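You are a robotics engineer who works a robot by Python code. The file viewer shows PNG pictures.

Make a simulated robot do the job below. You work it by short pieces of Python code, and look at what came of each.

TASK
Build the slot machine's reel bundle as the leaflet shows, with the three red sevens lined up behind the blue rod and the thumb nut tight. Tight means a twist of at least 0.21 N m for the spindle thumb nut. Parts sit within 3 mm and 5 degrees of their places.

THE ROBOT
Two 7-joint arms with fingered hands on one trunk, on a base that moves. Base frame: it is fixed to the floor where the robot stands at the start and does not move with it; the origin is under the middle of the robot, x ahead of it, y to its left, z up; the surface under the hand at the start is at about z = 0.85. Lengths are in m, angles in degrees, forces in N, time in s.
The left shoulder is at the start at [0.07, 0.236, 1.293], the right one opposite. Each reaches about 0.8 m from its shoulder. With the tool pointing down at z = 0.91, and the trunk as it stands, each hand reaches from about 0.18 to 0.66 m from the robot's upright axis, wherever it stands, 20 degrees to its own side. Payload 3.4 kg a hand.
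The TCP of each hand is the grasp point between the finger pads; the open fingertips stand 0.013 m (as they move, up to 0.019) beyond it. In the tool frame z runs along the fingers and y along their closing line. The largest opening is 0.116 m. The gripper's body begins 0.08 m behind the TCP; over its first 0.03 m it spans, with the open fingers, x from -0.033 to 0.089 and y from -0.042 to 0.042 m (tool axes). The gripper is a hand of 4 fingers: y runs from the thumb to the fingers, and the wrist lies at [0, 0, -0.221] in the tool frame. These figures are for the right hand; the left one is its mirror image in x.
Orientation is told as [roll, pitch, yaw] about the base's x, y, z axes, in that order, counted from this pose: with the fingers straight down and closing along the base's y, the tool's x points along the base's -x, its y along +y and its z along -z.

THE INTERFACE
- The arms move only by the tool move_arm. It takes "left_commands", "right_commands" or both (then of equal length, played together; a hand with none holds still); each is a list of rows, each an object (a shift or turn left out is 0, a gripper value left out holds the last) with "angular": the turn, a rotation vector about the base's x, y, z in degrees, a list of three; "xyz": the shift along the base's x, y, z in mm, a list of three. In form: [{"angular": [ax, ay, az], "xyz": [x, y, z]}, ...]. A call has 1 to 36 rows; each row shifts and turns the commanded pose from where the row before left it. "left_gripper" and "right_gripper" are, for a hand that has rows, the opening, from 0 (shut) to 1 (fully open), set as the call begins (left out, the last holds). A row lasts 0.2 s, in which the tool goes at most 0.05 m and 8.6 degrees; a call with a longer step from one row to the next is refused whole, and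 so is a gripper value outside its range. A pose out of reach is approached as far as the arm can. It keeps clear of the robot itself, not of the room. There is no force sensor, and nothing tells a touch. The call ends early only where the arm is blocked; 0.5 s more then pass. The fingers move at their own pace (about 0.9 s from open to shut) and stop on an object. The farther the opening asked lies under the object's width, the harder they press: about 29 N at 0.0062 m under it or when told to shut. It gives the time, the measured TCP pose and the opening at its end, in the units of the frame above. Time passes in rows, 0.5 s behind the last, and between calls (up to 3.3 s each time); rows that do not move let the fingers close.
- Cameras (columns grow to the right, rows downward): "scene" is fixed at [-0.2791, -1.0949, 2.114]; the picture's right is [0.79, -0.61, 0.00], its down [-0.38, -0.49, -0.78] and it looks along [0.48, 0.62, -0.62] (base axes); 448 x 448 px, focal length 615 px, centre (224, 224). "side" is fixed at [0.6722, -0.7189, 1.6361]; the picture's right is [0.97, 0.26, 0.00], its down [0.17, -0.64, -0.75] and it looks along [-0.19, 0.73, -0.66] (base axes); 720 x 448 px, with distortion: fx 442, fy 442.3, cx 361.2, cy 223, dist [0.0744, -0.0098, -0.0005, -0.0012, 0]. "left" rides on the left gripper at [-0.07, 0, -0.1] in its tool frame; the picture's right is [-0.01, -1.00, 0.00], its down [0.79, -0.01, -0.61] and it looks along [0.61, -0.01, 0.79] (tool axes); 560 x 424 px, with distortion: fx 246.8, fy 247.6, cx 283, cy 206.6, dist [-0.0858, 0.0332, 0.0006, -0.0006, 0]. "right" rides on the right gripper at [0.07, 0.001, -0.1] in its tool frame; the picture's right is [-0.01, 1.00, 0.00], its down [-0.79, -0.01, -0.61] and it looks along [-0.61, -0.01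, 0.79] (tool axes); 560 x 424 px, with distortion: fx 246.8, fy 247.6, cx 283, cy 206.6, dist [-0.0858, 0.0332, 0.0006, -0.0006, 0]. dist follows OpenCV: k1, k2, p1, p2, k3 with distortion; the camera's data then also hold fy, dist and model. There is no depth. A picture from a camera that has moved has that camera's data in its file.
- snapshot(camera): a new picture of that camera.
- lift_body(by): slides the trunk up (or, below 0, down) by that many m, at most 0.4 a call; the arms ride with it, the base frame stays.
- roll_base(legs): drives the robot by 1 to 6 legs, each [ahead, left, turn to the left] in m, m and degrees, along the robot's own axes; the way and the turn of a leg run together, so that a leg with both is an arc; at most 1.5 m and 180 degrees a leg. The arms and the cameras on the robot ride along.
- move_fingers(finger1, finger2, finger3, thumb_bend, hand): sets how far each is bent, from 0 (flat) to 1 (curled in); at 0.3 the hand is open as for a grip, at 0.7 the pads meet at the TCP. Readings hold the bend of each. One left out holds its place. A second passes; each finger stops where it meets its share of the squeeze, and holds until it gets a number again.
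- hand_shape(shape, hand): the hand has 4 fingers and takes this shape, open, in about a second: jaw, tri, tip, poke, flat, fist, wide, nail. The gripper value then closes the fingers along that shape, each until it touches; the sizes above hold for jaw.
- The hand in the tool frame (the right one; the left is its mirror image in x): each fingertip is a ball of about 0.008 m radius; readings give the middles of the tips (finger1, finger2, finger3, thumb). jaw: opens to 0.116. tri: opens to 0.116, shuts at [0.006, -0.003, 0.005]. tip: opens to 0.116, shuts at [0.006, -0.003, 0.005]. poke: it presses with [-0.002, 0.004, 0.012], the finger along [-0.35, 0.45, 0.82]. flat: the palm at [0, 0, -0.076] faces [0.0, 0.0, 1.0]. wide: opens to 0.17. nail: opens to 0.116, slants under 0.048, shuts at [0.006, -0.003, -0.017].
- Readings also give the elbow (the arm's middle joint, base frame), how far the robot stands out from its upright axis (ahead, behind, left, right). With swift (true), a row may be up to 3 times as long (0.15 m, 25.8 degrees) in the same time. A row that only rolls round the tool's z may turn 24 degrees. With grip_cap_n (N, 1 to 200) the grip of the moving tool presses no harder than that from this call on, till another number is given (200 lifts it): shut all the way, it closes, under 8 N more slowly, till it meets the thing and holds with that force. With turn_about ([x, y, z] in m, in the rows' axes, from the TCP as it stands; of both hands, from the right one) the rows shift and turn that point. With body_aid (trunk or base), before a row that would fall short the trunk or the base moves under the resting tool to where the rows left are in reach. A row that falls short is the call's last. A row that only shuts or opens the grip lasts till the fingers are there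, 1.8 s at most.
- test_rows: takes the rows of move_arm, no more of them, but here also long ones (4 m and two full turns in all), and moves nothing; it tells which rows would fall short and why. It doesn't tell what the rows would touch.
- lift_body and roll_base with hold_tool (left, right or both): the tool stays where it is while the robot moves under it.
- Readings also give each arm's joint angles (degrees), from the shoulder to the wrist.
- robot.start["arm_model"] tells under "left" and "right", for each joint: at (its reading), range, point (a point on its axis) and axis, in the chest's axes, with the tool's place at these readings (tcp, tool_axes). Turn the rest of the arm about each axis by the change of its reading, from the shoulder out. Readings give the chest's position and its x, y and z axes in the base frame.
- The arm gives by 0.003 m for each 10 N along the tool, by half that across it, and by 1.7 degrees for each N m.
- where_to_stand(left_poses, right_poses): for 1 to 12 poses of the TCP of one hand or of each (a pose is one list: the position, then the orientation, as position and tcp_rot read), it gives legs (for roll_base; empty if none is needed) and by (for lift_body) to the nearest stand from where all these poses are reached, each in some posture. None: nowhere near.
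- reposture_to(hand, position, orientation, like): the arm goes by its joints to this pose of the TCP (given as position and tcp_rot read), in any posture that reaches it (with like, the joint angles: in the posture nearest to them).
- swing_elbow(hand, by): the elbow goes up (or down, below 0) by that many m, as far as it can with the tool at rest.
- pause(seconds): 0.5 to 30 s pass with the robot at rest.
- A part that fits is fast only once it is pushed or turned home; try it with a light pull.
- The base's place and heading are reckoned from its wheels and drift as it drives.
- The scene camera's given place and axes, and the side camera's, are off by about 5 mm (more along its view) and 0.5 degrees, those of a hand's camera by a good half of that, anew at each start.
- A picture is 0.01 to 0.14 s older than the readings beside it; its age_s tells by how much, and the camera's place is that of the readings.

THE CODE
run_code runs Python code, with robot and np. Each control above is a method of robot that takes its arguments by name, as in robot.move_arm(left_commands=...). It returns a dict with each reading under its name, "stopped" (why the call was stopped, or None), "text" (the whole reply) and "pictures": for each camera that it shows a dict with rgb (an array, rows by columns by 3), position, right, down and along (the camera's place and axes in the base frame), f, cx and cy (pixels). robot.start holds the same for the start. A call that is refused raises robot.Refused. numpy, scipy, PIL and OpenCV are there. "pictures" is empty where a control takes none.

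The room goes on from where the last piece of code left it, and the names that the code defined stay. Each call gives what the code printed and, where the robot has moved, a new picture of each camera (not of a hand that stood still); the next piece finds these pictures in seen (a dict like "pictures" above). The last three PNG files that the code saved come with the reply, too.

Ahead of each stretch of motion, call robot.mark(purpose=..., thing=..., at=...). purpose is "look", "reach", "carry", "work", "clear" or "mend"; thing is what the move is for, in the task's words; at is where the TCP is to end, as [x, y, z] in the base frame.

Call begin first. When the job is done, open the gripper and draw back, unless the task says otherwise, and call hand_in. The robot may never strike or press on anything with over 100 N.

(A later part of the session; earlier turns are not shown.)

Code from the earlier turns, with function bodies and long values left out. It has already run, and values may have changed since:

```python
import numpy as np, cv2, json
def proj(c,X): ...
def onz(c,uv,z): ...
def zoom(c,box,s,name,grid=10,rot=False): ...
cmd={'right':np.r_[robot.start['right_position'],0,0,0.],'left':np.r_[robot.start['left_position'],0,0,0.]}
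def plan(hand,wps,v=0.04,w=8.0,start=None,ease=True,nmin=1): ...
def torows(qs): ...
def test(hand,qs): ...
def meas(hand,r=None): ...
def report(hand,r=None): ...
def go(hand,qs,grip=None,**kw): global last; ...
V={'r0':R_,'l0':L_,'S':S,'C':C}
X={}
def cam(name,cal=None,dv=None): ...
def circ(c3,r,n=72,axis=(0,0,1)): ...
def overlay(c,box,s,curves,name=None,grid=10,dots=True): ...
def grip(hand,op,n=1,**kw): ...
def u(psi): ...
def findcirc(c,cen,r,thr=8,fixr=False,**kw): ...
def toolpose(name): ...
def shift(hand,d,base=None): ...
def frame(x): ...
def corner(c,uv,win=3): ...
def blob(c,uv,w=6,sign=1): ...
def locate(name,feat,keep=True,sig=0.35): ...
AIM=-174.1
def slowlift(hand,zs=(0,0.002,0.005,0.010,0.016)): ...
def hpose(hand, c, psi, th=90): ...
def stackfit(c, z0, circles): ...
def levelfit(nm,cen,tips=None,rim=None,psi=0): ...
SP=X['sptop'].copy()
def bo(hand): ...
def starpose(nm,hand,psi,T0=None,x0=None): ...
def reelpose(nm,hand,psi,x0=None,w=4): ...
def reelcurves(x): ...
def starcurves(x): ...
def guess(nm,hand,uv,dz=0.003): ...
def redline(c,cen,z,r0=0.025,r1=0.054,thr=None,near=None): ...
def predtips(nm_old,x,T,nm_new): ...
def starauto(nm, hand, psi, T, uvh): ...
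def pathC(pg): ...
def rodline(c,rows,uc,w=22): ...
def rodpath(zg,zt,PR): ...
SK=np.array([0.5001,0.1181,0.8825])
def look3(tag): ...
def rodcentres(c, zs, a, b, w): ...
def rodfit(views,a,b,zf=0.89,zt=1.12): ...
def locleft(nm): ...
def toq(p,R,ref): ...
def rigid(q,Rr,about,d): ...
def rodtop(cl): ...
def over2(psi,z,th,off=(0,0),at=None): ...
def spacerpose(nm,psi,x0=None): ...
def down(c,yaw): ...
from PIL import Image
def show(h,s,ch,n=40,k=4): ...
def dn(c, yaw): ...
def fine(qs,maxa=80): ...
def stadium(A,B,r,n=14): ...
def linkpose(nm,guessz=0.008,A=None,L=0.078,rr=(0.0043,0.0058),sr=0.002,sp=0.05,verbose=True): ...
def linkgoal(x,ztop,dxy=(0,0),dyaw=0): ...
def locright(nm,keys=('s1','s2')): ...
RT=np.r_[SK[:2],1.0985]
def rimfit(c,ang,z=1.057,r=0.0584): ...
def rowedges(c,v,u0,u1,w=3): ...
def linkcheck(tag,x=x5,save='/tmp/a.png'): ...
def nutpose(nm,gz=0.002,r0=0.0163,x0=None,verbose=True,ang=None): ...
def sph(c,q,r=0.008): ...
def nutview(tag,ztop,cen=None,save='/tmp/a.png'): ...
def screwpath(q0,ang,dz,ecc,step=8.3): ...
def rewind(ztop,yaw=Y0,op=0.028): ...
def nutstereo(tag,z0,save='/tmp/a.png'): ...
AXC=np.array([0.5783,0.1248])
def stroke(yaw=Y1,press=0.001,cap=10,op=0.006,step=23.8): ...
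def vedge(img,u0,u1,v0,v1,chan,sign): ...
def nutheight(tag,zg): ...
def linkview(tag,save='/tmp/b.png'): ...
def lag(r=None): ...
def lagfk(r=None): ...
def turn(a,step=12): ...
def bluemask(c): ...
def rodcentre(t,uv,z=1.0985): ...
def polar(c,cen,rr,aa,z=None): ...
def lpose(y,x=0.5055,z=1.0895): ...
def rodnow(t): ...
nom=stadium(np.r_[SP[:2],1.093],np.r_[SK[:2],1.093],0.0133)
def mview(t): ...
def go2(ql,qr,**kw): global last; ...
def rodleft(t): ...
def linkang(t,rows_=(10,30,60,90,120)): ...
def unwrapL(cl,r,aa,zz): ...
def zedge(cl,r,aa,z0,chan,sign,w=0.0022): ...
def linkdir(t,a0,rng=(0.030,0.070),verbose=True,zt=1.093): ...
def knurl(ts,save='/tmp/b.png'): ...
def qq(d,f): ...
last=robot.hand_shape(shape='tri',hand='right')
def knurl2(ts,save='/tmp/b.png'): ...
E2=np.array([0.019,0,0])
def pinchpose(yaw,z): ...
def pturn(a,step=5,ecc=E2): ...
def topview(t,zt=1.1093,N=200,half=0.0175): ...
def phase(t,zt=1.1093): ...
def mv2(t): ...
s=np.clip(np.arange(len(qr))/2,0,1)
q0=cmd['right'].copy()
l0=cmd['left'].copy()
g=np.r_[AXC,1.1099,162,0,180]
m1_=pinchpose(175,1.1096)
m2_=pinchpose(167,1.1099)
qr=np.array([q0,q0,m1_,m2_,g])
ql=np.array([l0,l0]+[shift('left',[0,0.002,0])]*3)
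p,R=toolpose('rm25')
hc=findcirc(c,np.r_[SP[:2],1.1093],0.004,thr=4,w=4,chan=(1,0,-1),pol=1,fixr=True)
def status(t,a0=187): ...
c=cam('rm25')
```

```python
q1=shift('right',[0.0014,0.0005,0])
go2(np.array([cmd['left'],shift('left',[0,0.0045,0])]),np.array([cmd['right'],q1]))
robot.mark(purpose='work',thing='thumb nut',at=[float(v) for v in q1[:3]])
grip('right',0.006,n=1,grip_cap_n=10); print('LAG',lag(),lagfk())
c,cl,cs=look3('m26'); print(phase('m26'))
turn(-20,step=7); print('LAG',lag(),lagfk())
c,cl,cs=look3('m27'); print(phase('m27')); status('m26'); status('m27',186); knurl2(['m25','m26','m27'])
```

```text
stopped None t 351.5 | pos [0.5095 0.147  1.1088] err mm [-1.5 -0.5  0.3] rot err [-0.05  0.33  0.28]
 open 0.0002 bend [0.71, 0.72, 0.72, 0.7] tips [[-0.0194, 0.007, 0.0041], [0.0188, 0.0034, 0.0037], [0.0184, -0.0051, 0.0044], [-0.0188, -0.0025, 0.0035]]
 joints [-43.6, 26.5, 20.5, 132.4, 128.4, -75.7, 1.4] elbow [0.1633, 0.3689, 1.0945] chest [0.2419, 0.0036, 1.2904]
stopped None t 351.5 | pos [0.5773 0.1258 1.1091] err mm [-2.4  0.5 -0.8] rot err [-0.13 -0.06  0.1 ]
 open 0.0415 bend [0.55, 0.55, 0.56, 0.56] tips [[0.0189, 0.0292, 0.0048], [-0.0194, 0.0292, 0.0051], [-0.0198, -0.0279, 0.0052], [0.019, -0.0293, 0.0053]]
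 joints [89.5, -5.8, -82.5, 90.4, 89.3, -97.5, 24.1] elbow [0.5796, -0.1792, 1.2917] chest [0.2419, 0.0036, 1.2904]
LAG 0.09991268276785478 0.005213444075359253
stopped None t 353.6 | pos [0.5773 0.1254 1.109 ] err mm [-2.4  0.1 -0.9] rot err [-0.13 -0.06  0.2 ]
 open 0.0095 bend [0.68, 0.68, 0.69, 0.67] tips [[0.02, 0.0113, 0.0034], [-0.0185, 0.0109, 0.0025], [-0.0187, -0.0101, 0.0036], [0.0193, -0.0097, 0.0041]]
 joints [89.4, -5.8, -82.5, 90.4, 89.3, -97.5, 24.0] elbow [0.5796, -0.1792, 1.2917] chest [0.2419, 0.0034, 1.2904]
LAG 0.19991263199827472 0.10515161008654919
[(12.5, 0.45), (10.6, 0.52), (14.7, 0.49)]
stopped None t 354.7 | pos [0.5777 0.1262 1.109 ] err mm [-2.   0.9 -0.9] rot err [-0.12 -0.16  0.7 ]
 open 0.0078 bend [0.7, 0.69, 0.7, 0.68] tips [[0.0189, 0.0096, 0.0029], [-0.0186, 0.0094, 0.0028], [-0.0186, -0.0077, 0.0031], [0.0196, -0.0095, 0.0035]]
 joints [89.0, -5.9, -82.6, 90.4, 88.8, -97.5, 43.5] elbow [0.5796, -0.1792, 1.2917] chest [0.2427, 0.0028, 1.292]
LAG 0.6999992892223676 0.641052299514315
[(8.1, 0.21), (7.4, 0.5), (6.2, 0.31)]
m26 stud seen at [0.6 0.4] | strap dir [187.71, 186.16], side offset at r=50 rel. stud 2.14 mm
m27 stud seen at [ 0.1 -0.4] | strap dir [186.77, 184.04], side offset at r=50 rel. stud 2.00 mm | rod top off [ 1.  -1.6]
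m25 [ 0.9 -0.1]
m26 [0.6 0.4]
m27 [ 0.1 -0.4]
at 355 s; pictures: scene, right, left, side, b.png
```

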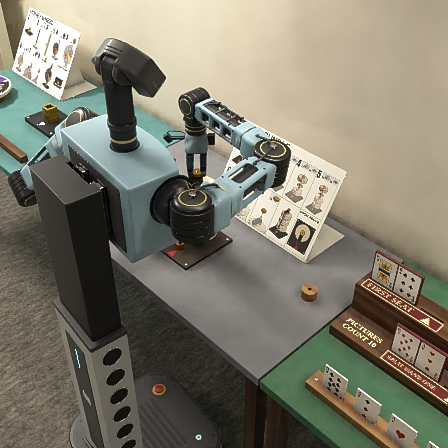

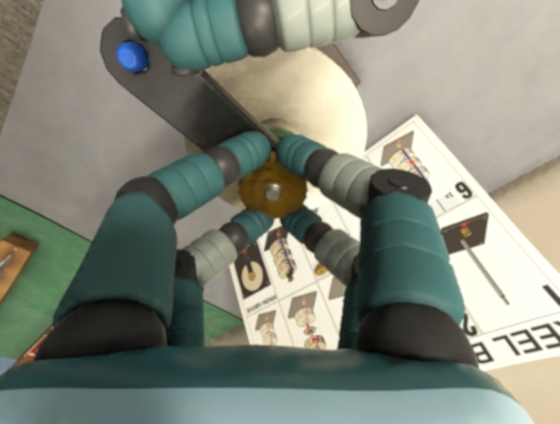

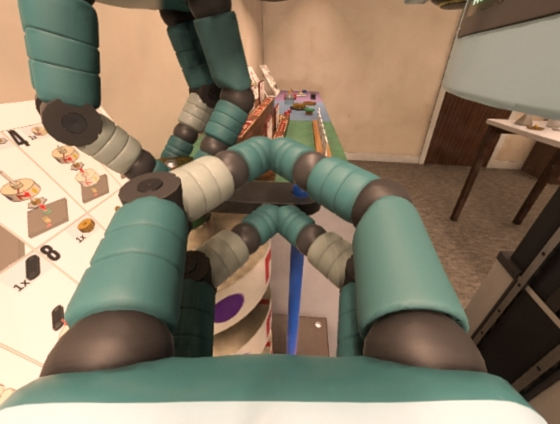

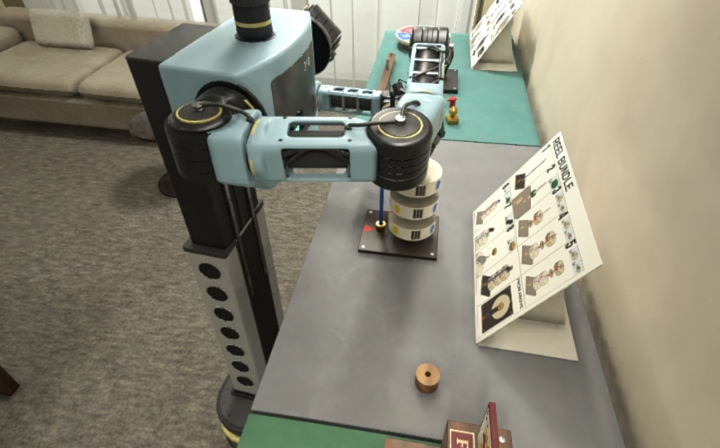

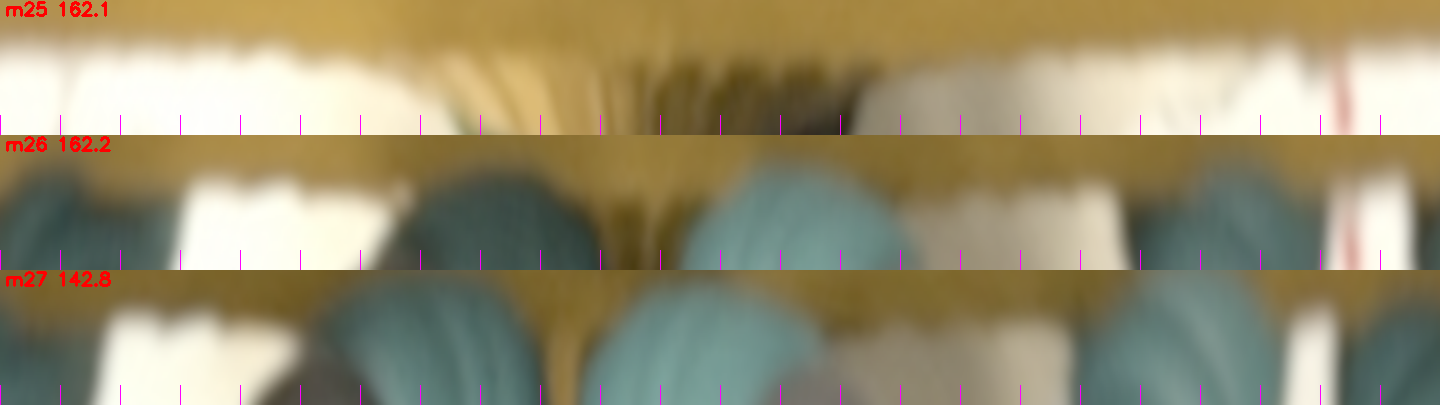

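```python
turn(-22,step=7.5); print('LAG',lag(),lagfk()); report('left')
c,cl,cs=look3('m28'); print(phase('m28')); status('m28',185); knurl2(['m26','m27','m28'])
```

```text
stopped None t 356.0 | pos [0.5785 0.1256 1.1096] err mm [-1.2  0.3 -0.3] rot err [-0.02  0.22  1.  ]
 open 0.0059 bend [0.7, 0.67, 0.71, 0.68] tips [[0.02, 0.009, 0.0038], [-0.0182, 0.0119, 0.0052], [-0.0193, -0.0071, 0.0031], [0.0186, -0.0108, 0.0053]]
 joints [89.6, -5.8, -82.8, 90.3, 89.7, -97.3, 65.3] elbow [0.5817, -0.1792, 1.2935] chest [0.2427, 0.002, 1.2914]
LAG 1.0001732636737828 0.7601209328675823
stopped None t 356.0 | pos [0.5094 0.1468 1.1088] err mm [-1.6 -0.7  0.3] rot err [0.05 0.32 0.28]
 open 0.0002 bend [0.71, 0.72, 0.72, 0.7] tips [[-0.0194, 0.007, 0.0041], [0.0188, 0.0034, 0.0037], [0.0184, -0.0051, 0.0044], [-0.0188, -0.0025, 0.0035]]
 joints [-43.6, 26.5, 20.4, 132.2, 128.4, -75.7, 1.1] elbow [0.1636, 0.3687, 1.1009] chest [0.2427, 0.002, 1.2914]
[(1.0, 0.17), (0.7, 0.21), (13.8, 0.15)]
m28 stud seen at [ 1.1 -0.2] | strap dir [187.12, 184.01], side offset at r=50 rel. stud 2.29 mm | rod top off [-11.1  12.6]
m26 [0.6 0.4]
m27 [ 0.1 -0.4]
m28 [ 1.1 -0.2]
at 356 s; pictures: scene, right, side, b.png
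```

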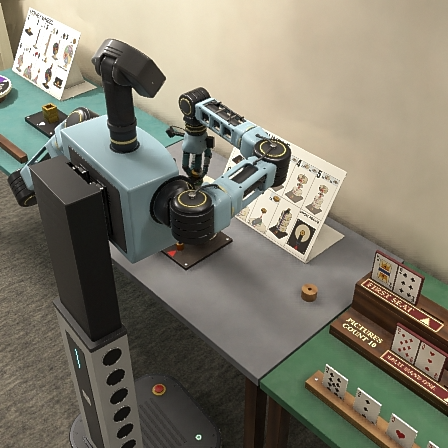

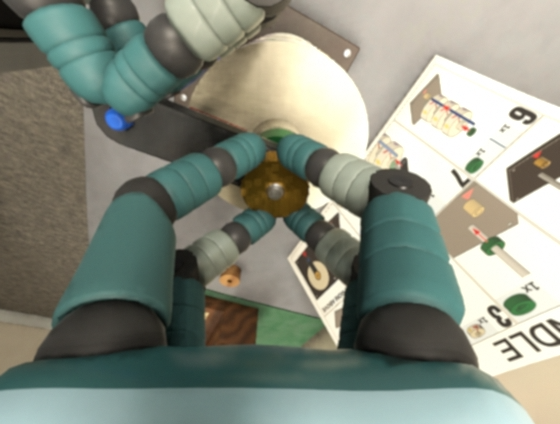

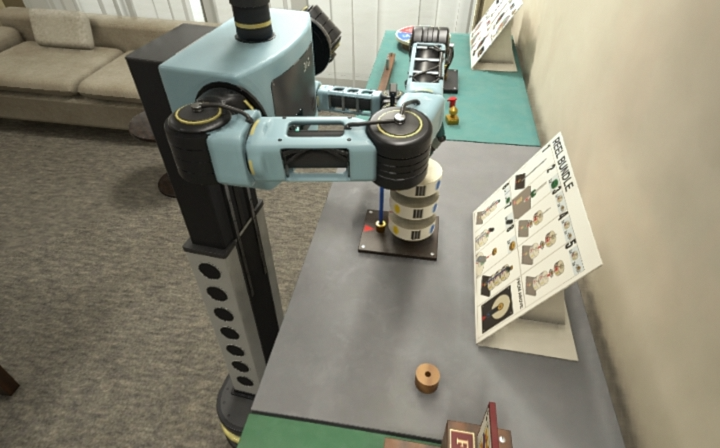

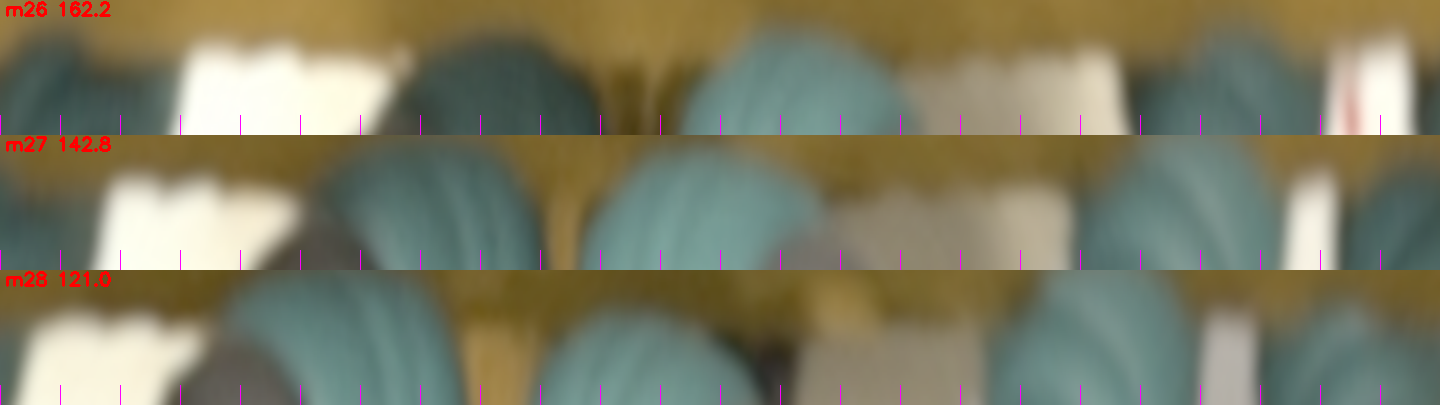

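```python
lp=plan('left',[shift('left',[-0.006,0.04,0]),np.r_[0.475,0.30,1.10,-70,88,0]],v=0.03)
r=robot.test_rows(left_commands=torows(lp)); print(r['text'])
robot.mark(purpose='clear',thing='tie strap',at=[float(v) for v in lp[-1][:3]])
go('left',lp)
c,cl,cs=look3('m29'); print('LAG',lag(),lagfk())
robot.mark(purpose='work',thing='thumb nut',at=[float(v) for v in cmd['right'][:3]])
turn(-22,step=11); print('LAG',lag(),lagfk())
c,cl,cs=look3('m30'); knurl2(['m28','m29','m30'])
a_=overlay(c,(60,20,330,240),3,[nom,np.r_[circ(RT,0.005,24),circ(RT-[0,0,0.0055],0.005,24)]],grid=20); b_=overlay(cl,(130,30,400,330),3,[nom,nom-[0,0,0.008],circ(RT,0.005,24)],grid=20)
im=Image.new('RGB',(1630,900)); im.paste(Image.fromarray(a_),(0,0)); im.paste(Image.fromarray(b_),(820,0)); im.save('/tmp/a.png')
```

```text
every row is in reach
left fingertips at the last pose, as now bent (base frame): [[0.483, 0.299, 1.119], [0.479, 0.3, 1.081], [0.471, 0.297, 1.081], [0.474, 0.297, 1.119]]
stopped None t 358.0 | pos [0.4762 0.3016 1.1   ] err mm [1.2 1.6 0. ] rot err [-0.05  0.13  0.  ]
 open 0.0002 bend [0.71, 0.72, 0.72, 0.7] tips [[-0.0194, 0.007, 0.0041], [0.0188, 0.0034, 0.0037], [0.0184, -0.0051, 0.0044], [-0.0188, -0.0025, 0.0035]]
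 joints [-51.5, 22.4, 49.8, 120.7, 136.8, -94.4, 0.8] elbow [0.1293, 0.3605, 1.1211] chest [0.2422, 0.0034, 1.2891]
LAG 0.8999997715350753 0.6719412018213462
stopped None t 359.1 | pos [0.5797 0.1252 1.1096] err mm [ 0.  -0.1 -0.3] rot err [0.1  0.01 0.7 ]
 open 0.0071 bend [0.68, 0.69, 0.72, 0.68] tips [[0.0192, 0.0107, 0.0041], [-0.0187, 0.0106, 0.0038], [-0.0182, -0.0058, 0.0023], [0.0189, -0.0141, 0.0052]]
 joints [90.0, -5.5, -83.0, 90.6, 90.0, -96.8, 87.4] elbow [0.5798, -0.1813, 1.2969] chest [0.2434, 0.0022, 1.2929]
LAG 0.6999998223056337 0.6961610715280526
m28 [ 1.1 -0.2]
m29 [ 0.9 -0.2]
m30 [0.6 0.7]
at 359 s; pictures: scene, right, left, side, b.png, a.png
```

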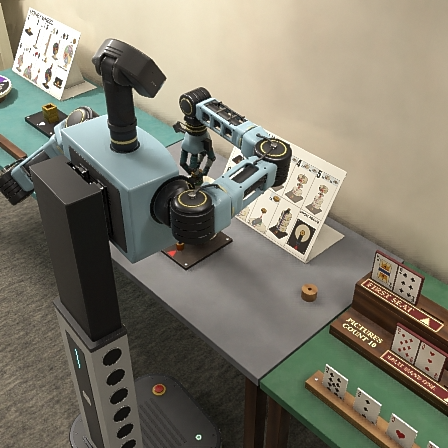

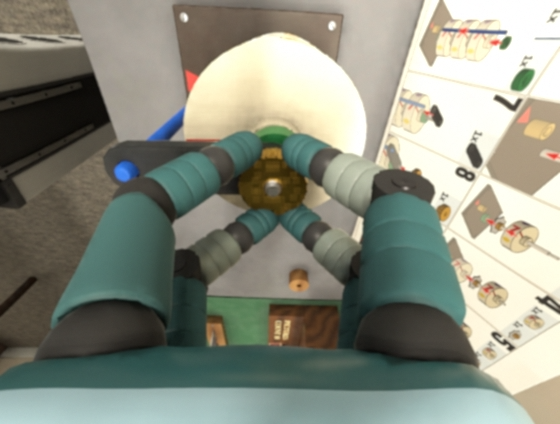

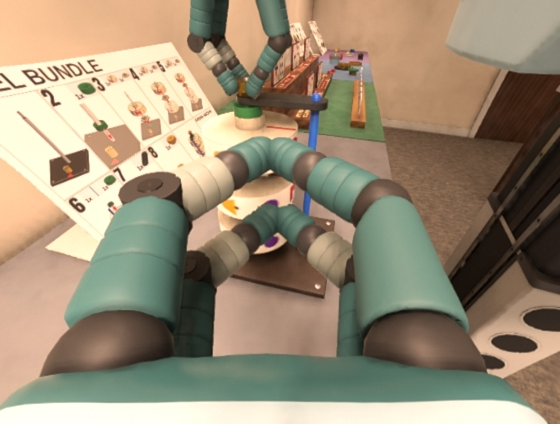

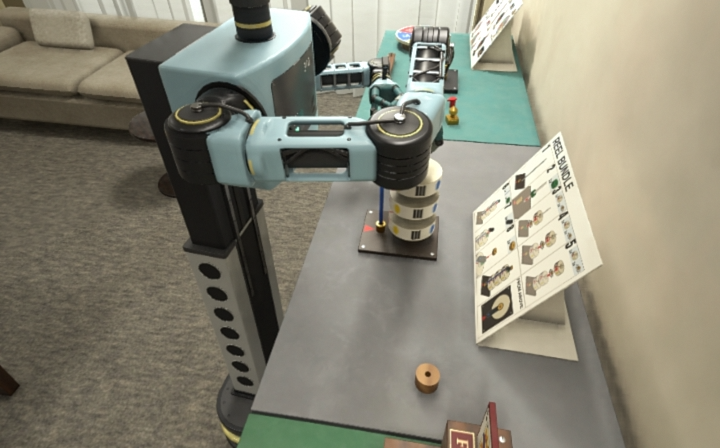

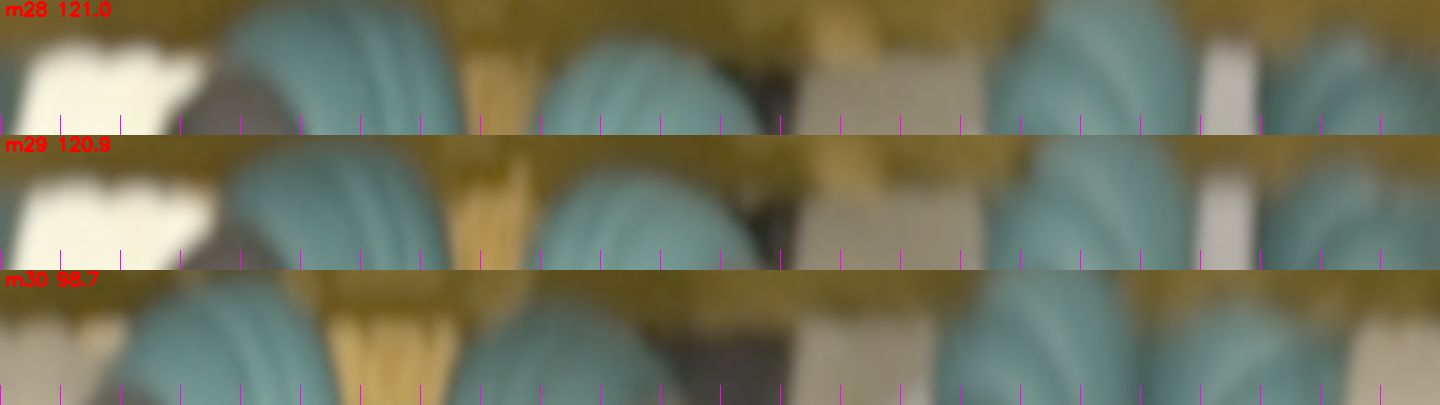

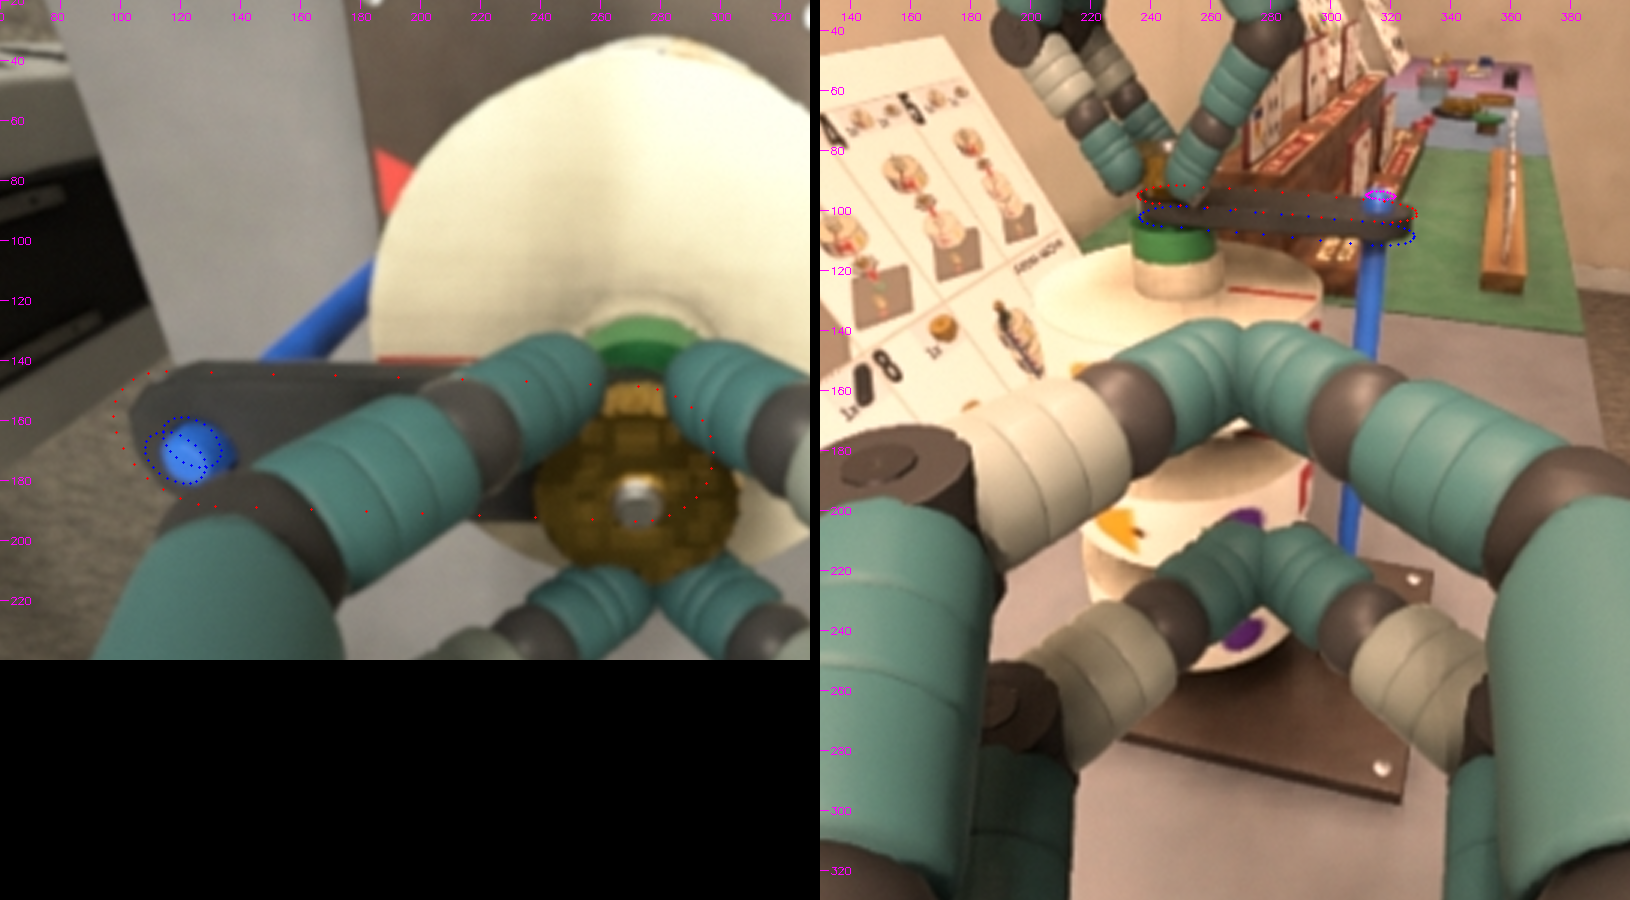

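```python
robot.mark(purpose='clear',thing='thumb nut',at=[float(v) for v in shift('right',[0,0,0.05])[:3]])
grip('right',0.030,n=1,grip_cap_n=200); print('LAG unloaded',lag(),lagfk())
c,cl,cs=look3('f0')
if not last['stopped'] and np.linalg.norm(meas('right')[0]-cmd['right'][:3])<0.004:
    qr=np.array([cmd['right']]+[shift('right',[0,0,z]) for z in (0.006,0.02,0.038,0.05)])
    go2(np.array([cmd['left']]*5),qr,left_gripper=0.9,right_gripper=0.6)
    c,cl,cs=look3('f1'); c=locright('rf1',('s2','s3'))
    status('f0',185); status('f1',185)
    a_=overlay(c,(110,0,370,210),4,[nom,np.r_[circ(RT,0.005,24),circ(RT-[0,0,0.0055],0.005,24)],np.r_[circ(np.r_[SP[:2],1.1093],0.0158,48),[X['s2'],X['s3']]],circ(np.r_[SP[:2],1.057],0.058,90)],'/tmp/a.png',grid=20)
```

```text
stopped None t 360.3 | pos [0.5788 0.1253 1.1107] err mm [-0.9  0.   0.8] rot err [0.09 0.11 0.1 ]
 open 0.0301 bend [0.6, 0.6, 0.6, 0.59] tips [[0.0188, 0.0227, 0.0052], [-0.0184, 0.0224, 0.0055], [-0.0189, -0.0228, 0.0045], [0.0185, -0.0231, 0.0045]]
 joints [90.0, -5.5, -83.0, 90.4, 90.0, -96.8, 87.9] elbow [0.5798, -0.1813, 1.2969] chest [0.2429, 0.0027, 1.293]
LAG unloaded 0.10008721569304835 -0.0023915567227232675
stopped None t 362.3 | pos [0.4761 0.3015 1.1   ] err mm [1.1 1.5 0. ] rot err [-0.15  0.09  0.  ]
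 open 0.1036 bend [0.34, 0.34, 0.34, 0.35] tips [[-0.0184, 0.0595, 0.0034], [0.0186, 0.0602, 0.006], [0.0185, -0.0604, 0.0054], [-0.0191, -0.0603, 0.0049]]
 joints [-51.5, 22.4, 49.9, 120.8, 136.9, -94.4, 0.9] elbow [0.1321, 0.3599, 1.1231] chest [0.2423, 0.0031, 1.2898]
stopped None t 362.3 | pos [0.5787 0.1239 1.1609] err mm [-1.  -1.4  1. ] rot err [0.1  0.01 0.1 ]
 open 0.0691 bend [0.46, 0.46, 0.46, 0.46] tips [[0.0199, 0.0421, 0.0052], [-0.0185, 0.0423, 0.0044], [-0.0196, -0.0431, 0.0052], [0.0188, -0.0422, 0.0048]]
 joints [95.7, -6.3, -78.5, 88.1, 95.3, -100.8, 87.4] elbow [0.5772, -0.1748, 1.3216] chest [0.2423, 0.0031, 1.2898]
LAG 0.09999997461520772 0.07179425392853694
located rf1 [-0.47  0.02  0.9 ] [0.02 0.06 0.02] res [-0.4  0.1  0.3 -0. ]
f0 stud seen at [ 0.4 -0.4]
f1 stud seen at [ 0.1 -0.4] | strap dir [186.74, 186.93], side offset at r=50 rel. stud 2.85 mm | rod top off [-0.2 -0.2]
at 362 s; pictures: scene, right, left, side, a.png
```

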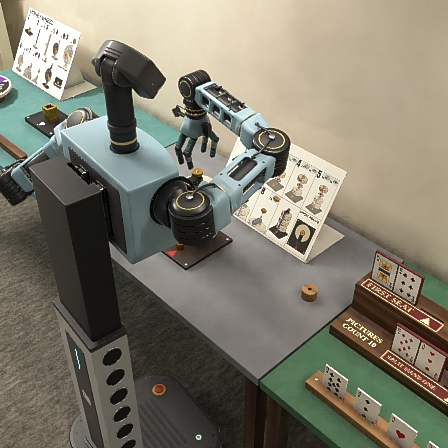

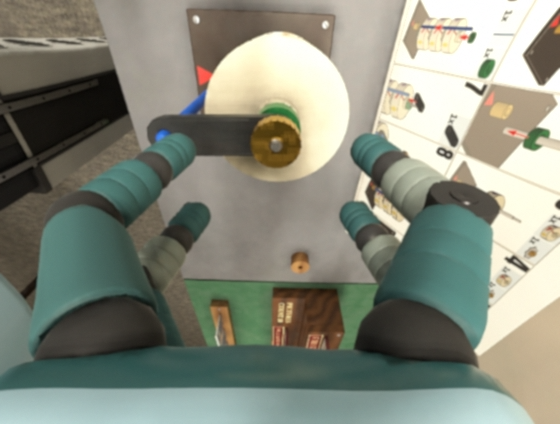

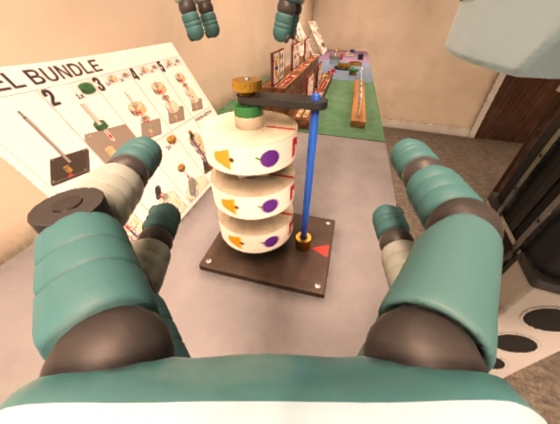

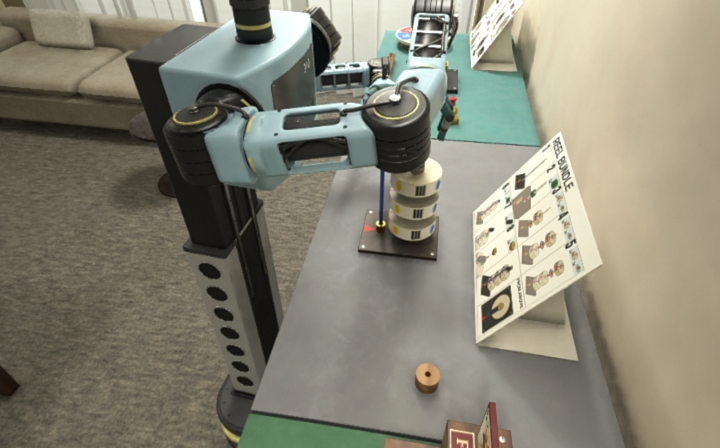

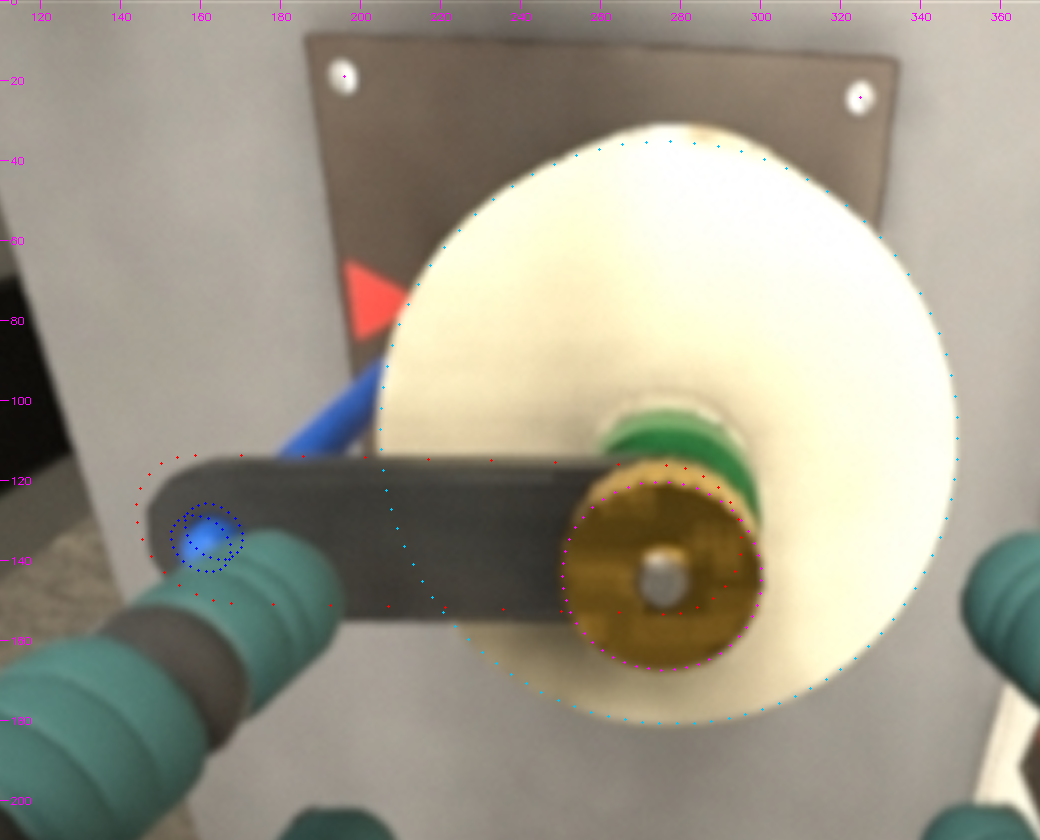

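```python
g=np.r_[0.56,-0.12,1.17,110,0,180]
qs=plan('right',[np.r_[0.575,0.07,1.172,100,0,180],g],v=0.04)
r=test('right',qs)
if 'short' not in r['text']:
    robot.mark(purpose='clear',thing='reel bundle',at=[float(v) for v in g[:3]])
    go('right',qs,grip=1.0)
c,cl,cs=look3('f2')
cl=locate('lf2',{k:blob(cl,proj(cl,X[k])[0],3) for k in ['s1','s2','s3']},keep=False,sig=0.3)
seven=np.array([np.r_[SP[:2]+0.058*u(185.7)[:2],z] for z in np.linspace(0.88,1.057,40)])
rodl=np.array([np.r_[SK[:2],z] for z in np.linspace(0.885,1.0985,30)])
cv=[np.r_[nom,nom-[0,0,0.008]],np.r_[circ(np.r_[SP[:2],1.1093],0.0158,36),circ(np.r_[SP[:2],1.057],0.058,90)],rodl,seven]
a_=overlay(cl,(190,65,350,300),4.5,cv,grid=20); b_=overlay(cs,(350,135,455,265),8,cv,grid=20)
im=Image.new('RGB',(1570,1060)); im.paste(Image.fromarray(a_),(0,0)); im.paste(Image.fromarray(b_),(730,0)); im.save('/tmp/a.png')
print('top reel line',redline(cl,SP,1.057,near=AIM))
V['Cf2']=robot.snapshot(camera='scene')['pictures']['scene']; zoom(V['Cf2'],(150,150,250,270),7,'/tmp/b.png',grid=0);
```

```text
8 rows: every row is in reach
right fingertips at the last pose, as now bent (base frame): [[0.592, -0.087, 1.165], [0.605, -0.123, 1.165], [0.525, -0.152, 1.166], [0.512, -0.117, 1.165]]
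stopped None t 364.5 | pos [ 0.5609 -0.122   1.1718] err mm [ 0.9 -2.   1.8] rot err [ 0.32  0.01 -0.1 ]
 open 0.1156 bend [0.3, 0.3, 0.3, 0.3] tips [[0.0187, 0.0658, 0.0044], [-0.0181, 0.0665, 0.0051], [-0.0194, -0.0663, 0.0039], [0.019, -0.0651, 0.0056]]
 joints [96.3, 47.1, -74.4, 131.4, 107.0, -101.8, 66.9] elbow [0.5181, -0.4137, 1.3228] chest [0.2424, 0.0022, 1.2919]
located lf2 [-1.29  0.07  0.26] [-0.02  0.09 -0.04] res [ 0.2 -0.1  0.2  0.  -0.1  0.1]
top reel line (-170.31, 43)
at 365 s; pictures: scene, right, side, a.png, b.png
```

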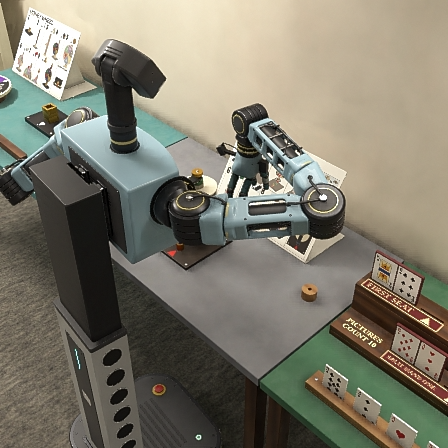

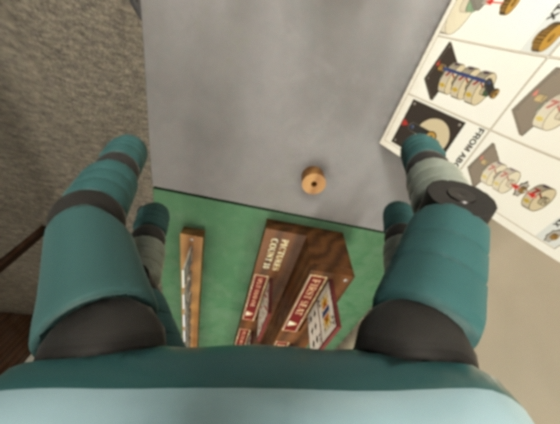

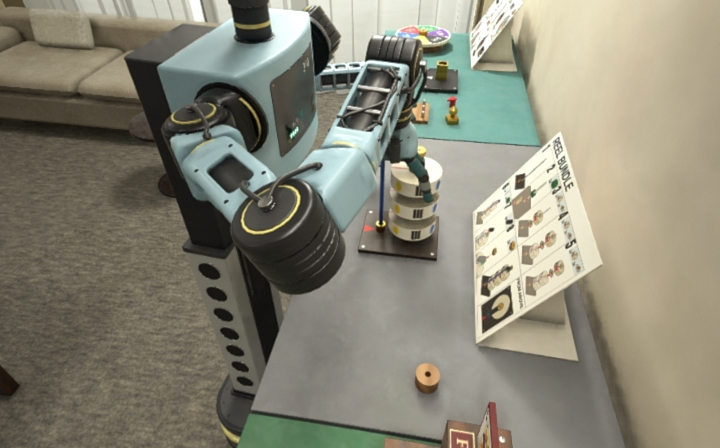

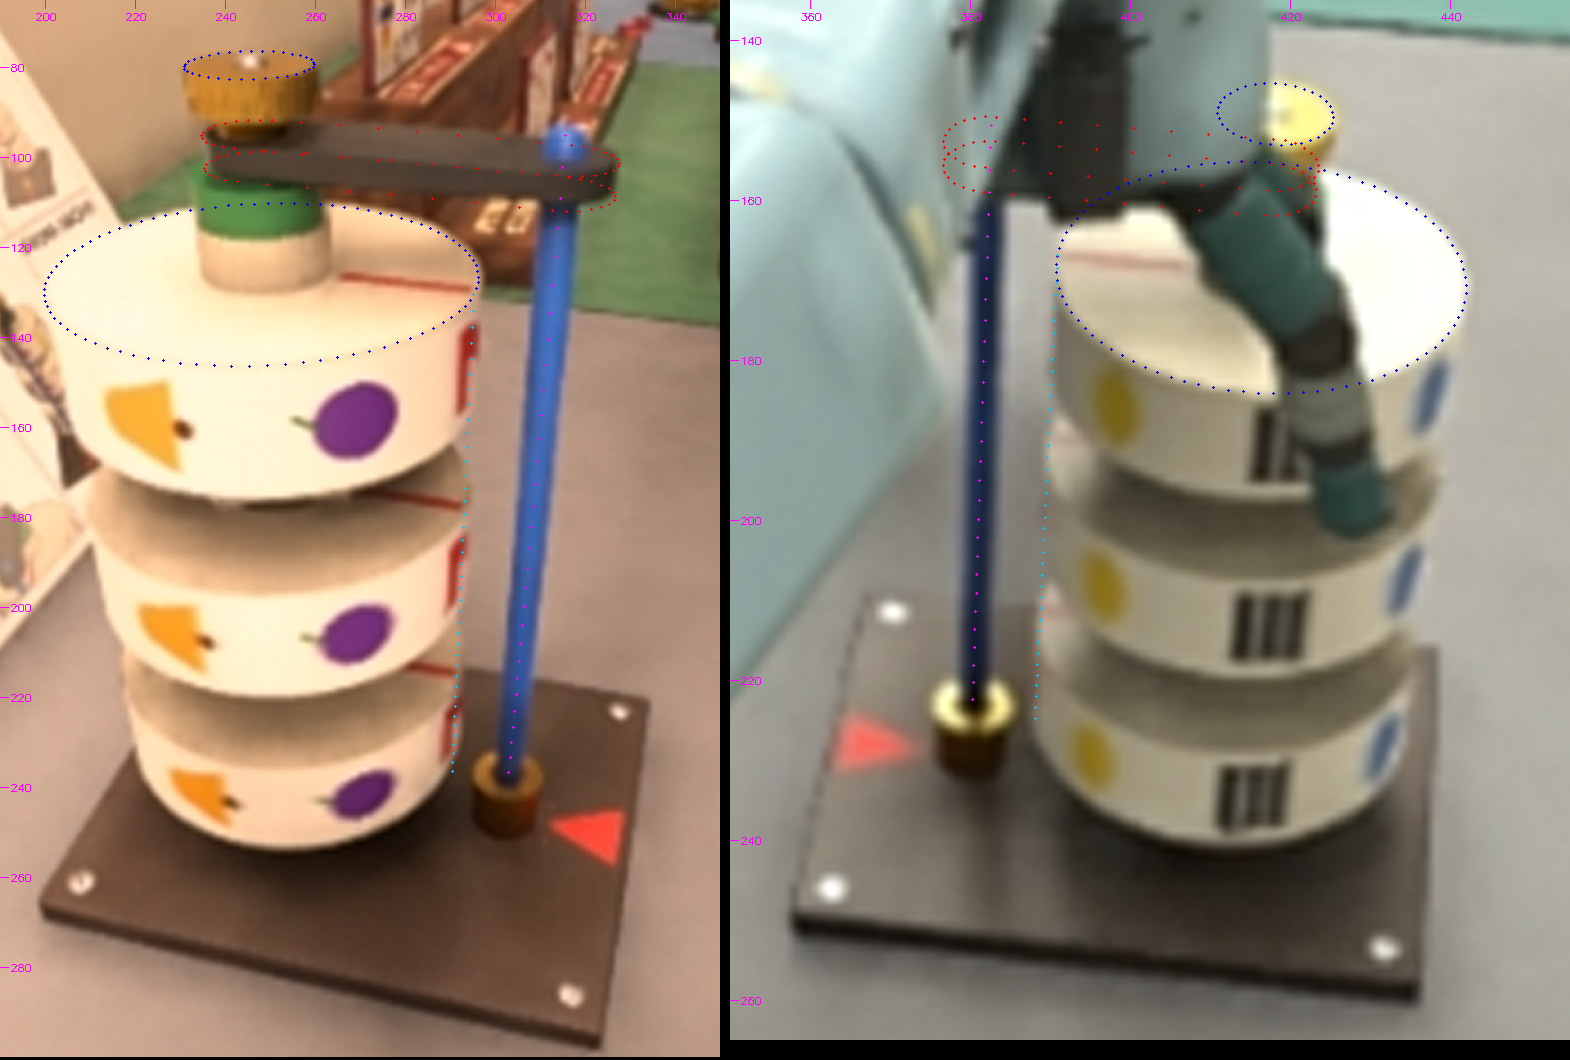

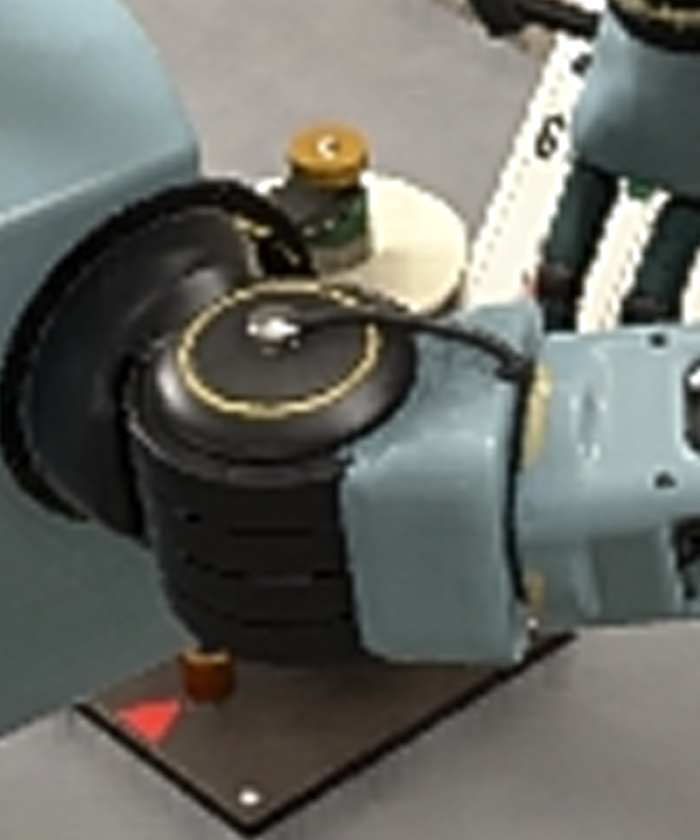

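```python
def rotshift(t0,t1,zc,a_rng):
    aa=np.arange(*a_rng,0.25); zz=np.linspace(zc+0.012,zc-0.012,25); G=[]
    for t in (t0,t1):
        o=unwrapL(cam(t),0.058,aa,zz).sum(2); G.append((o-o.mean())/o.std())
    ks=np.arange(-24,25); sc=[np.corrcoef(G[0][:,24:-24].ravel(),G[1][:,24+k:G[1].shape[1]-24+k].ravel())[0,1] for k in ks]
    return ks[int(np.argmax(sc))]*0.25,round(max(sc),3)
for nm,zc,t1 in (('top',1.038,'Sm25'),('top',1.038,'Sf1'),('middle',0.972,'Sf2'),('bottom',0.906,'Sf2')): print(nm,t1,rotshift('Spreroll',t1,zc,(255,320)))
print('top (left part)',rotshift('Spreroll','Sf2',1.038,(205,255)))
print('side camera',redline(cam('Sf2'),SP,1.057,r0=0.03,near=AIM),'before',redline(cam('Spreroll'),SP,1.057,r0=0.03,near=AIM))
print('right camera',redline(cam('rm30'),SP,1.057,r0=0.04,near=AIM),redline(cam('rf0'),SP,1.057,r0=0.04,near=AIM))
a_=V['S']['rgb']; b_=V['Sf2']['rgb']; Image.fromarray(np.concatenate([a_,b_],1)).save('/tmp/a.png')
```

```text
top Sm25 (np.float64(0.25), np.float64(0.789))
top Sf1 (np.float64(-0.25), np.float64(0.968))
middle Sf2 (np.float64(0.0), np.float64(0.999))
bottom Sf2 (np.float64(0.0), np.float64(0.999))
top (left part) (np.float64(-0.25), np.float64(0.991))
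side camera (-173.78, 17) before (-174.29, 17)
right camera (-175.9, 66) (-174.76, 15)
at 365 s; pictures: a.png
```

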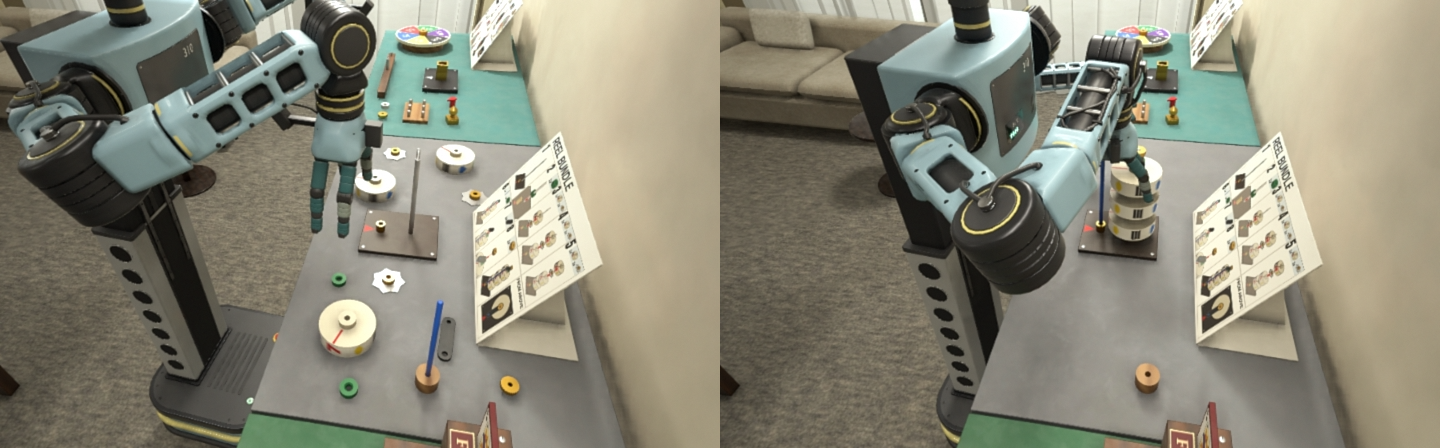

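Request:
hand_in()

```text
Handed in.
```

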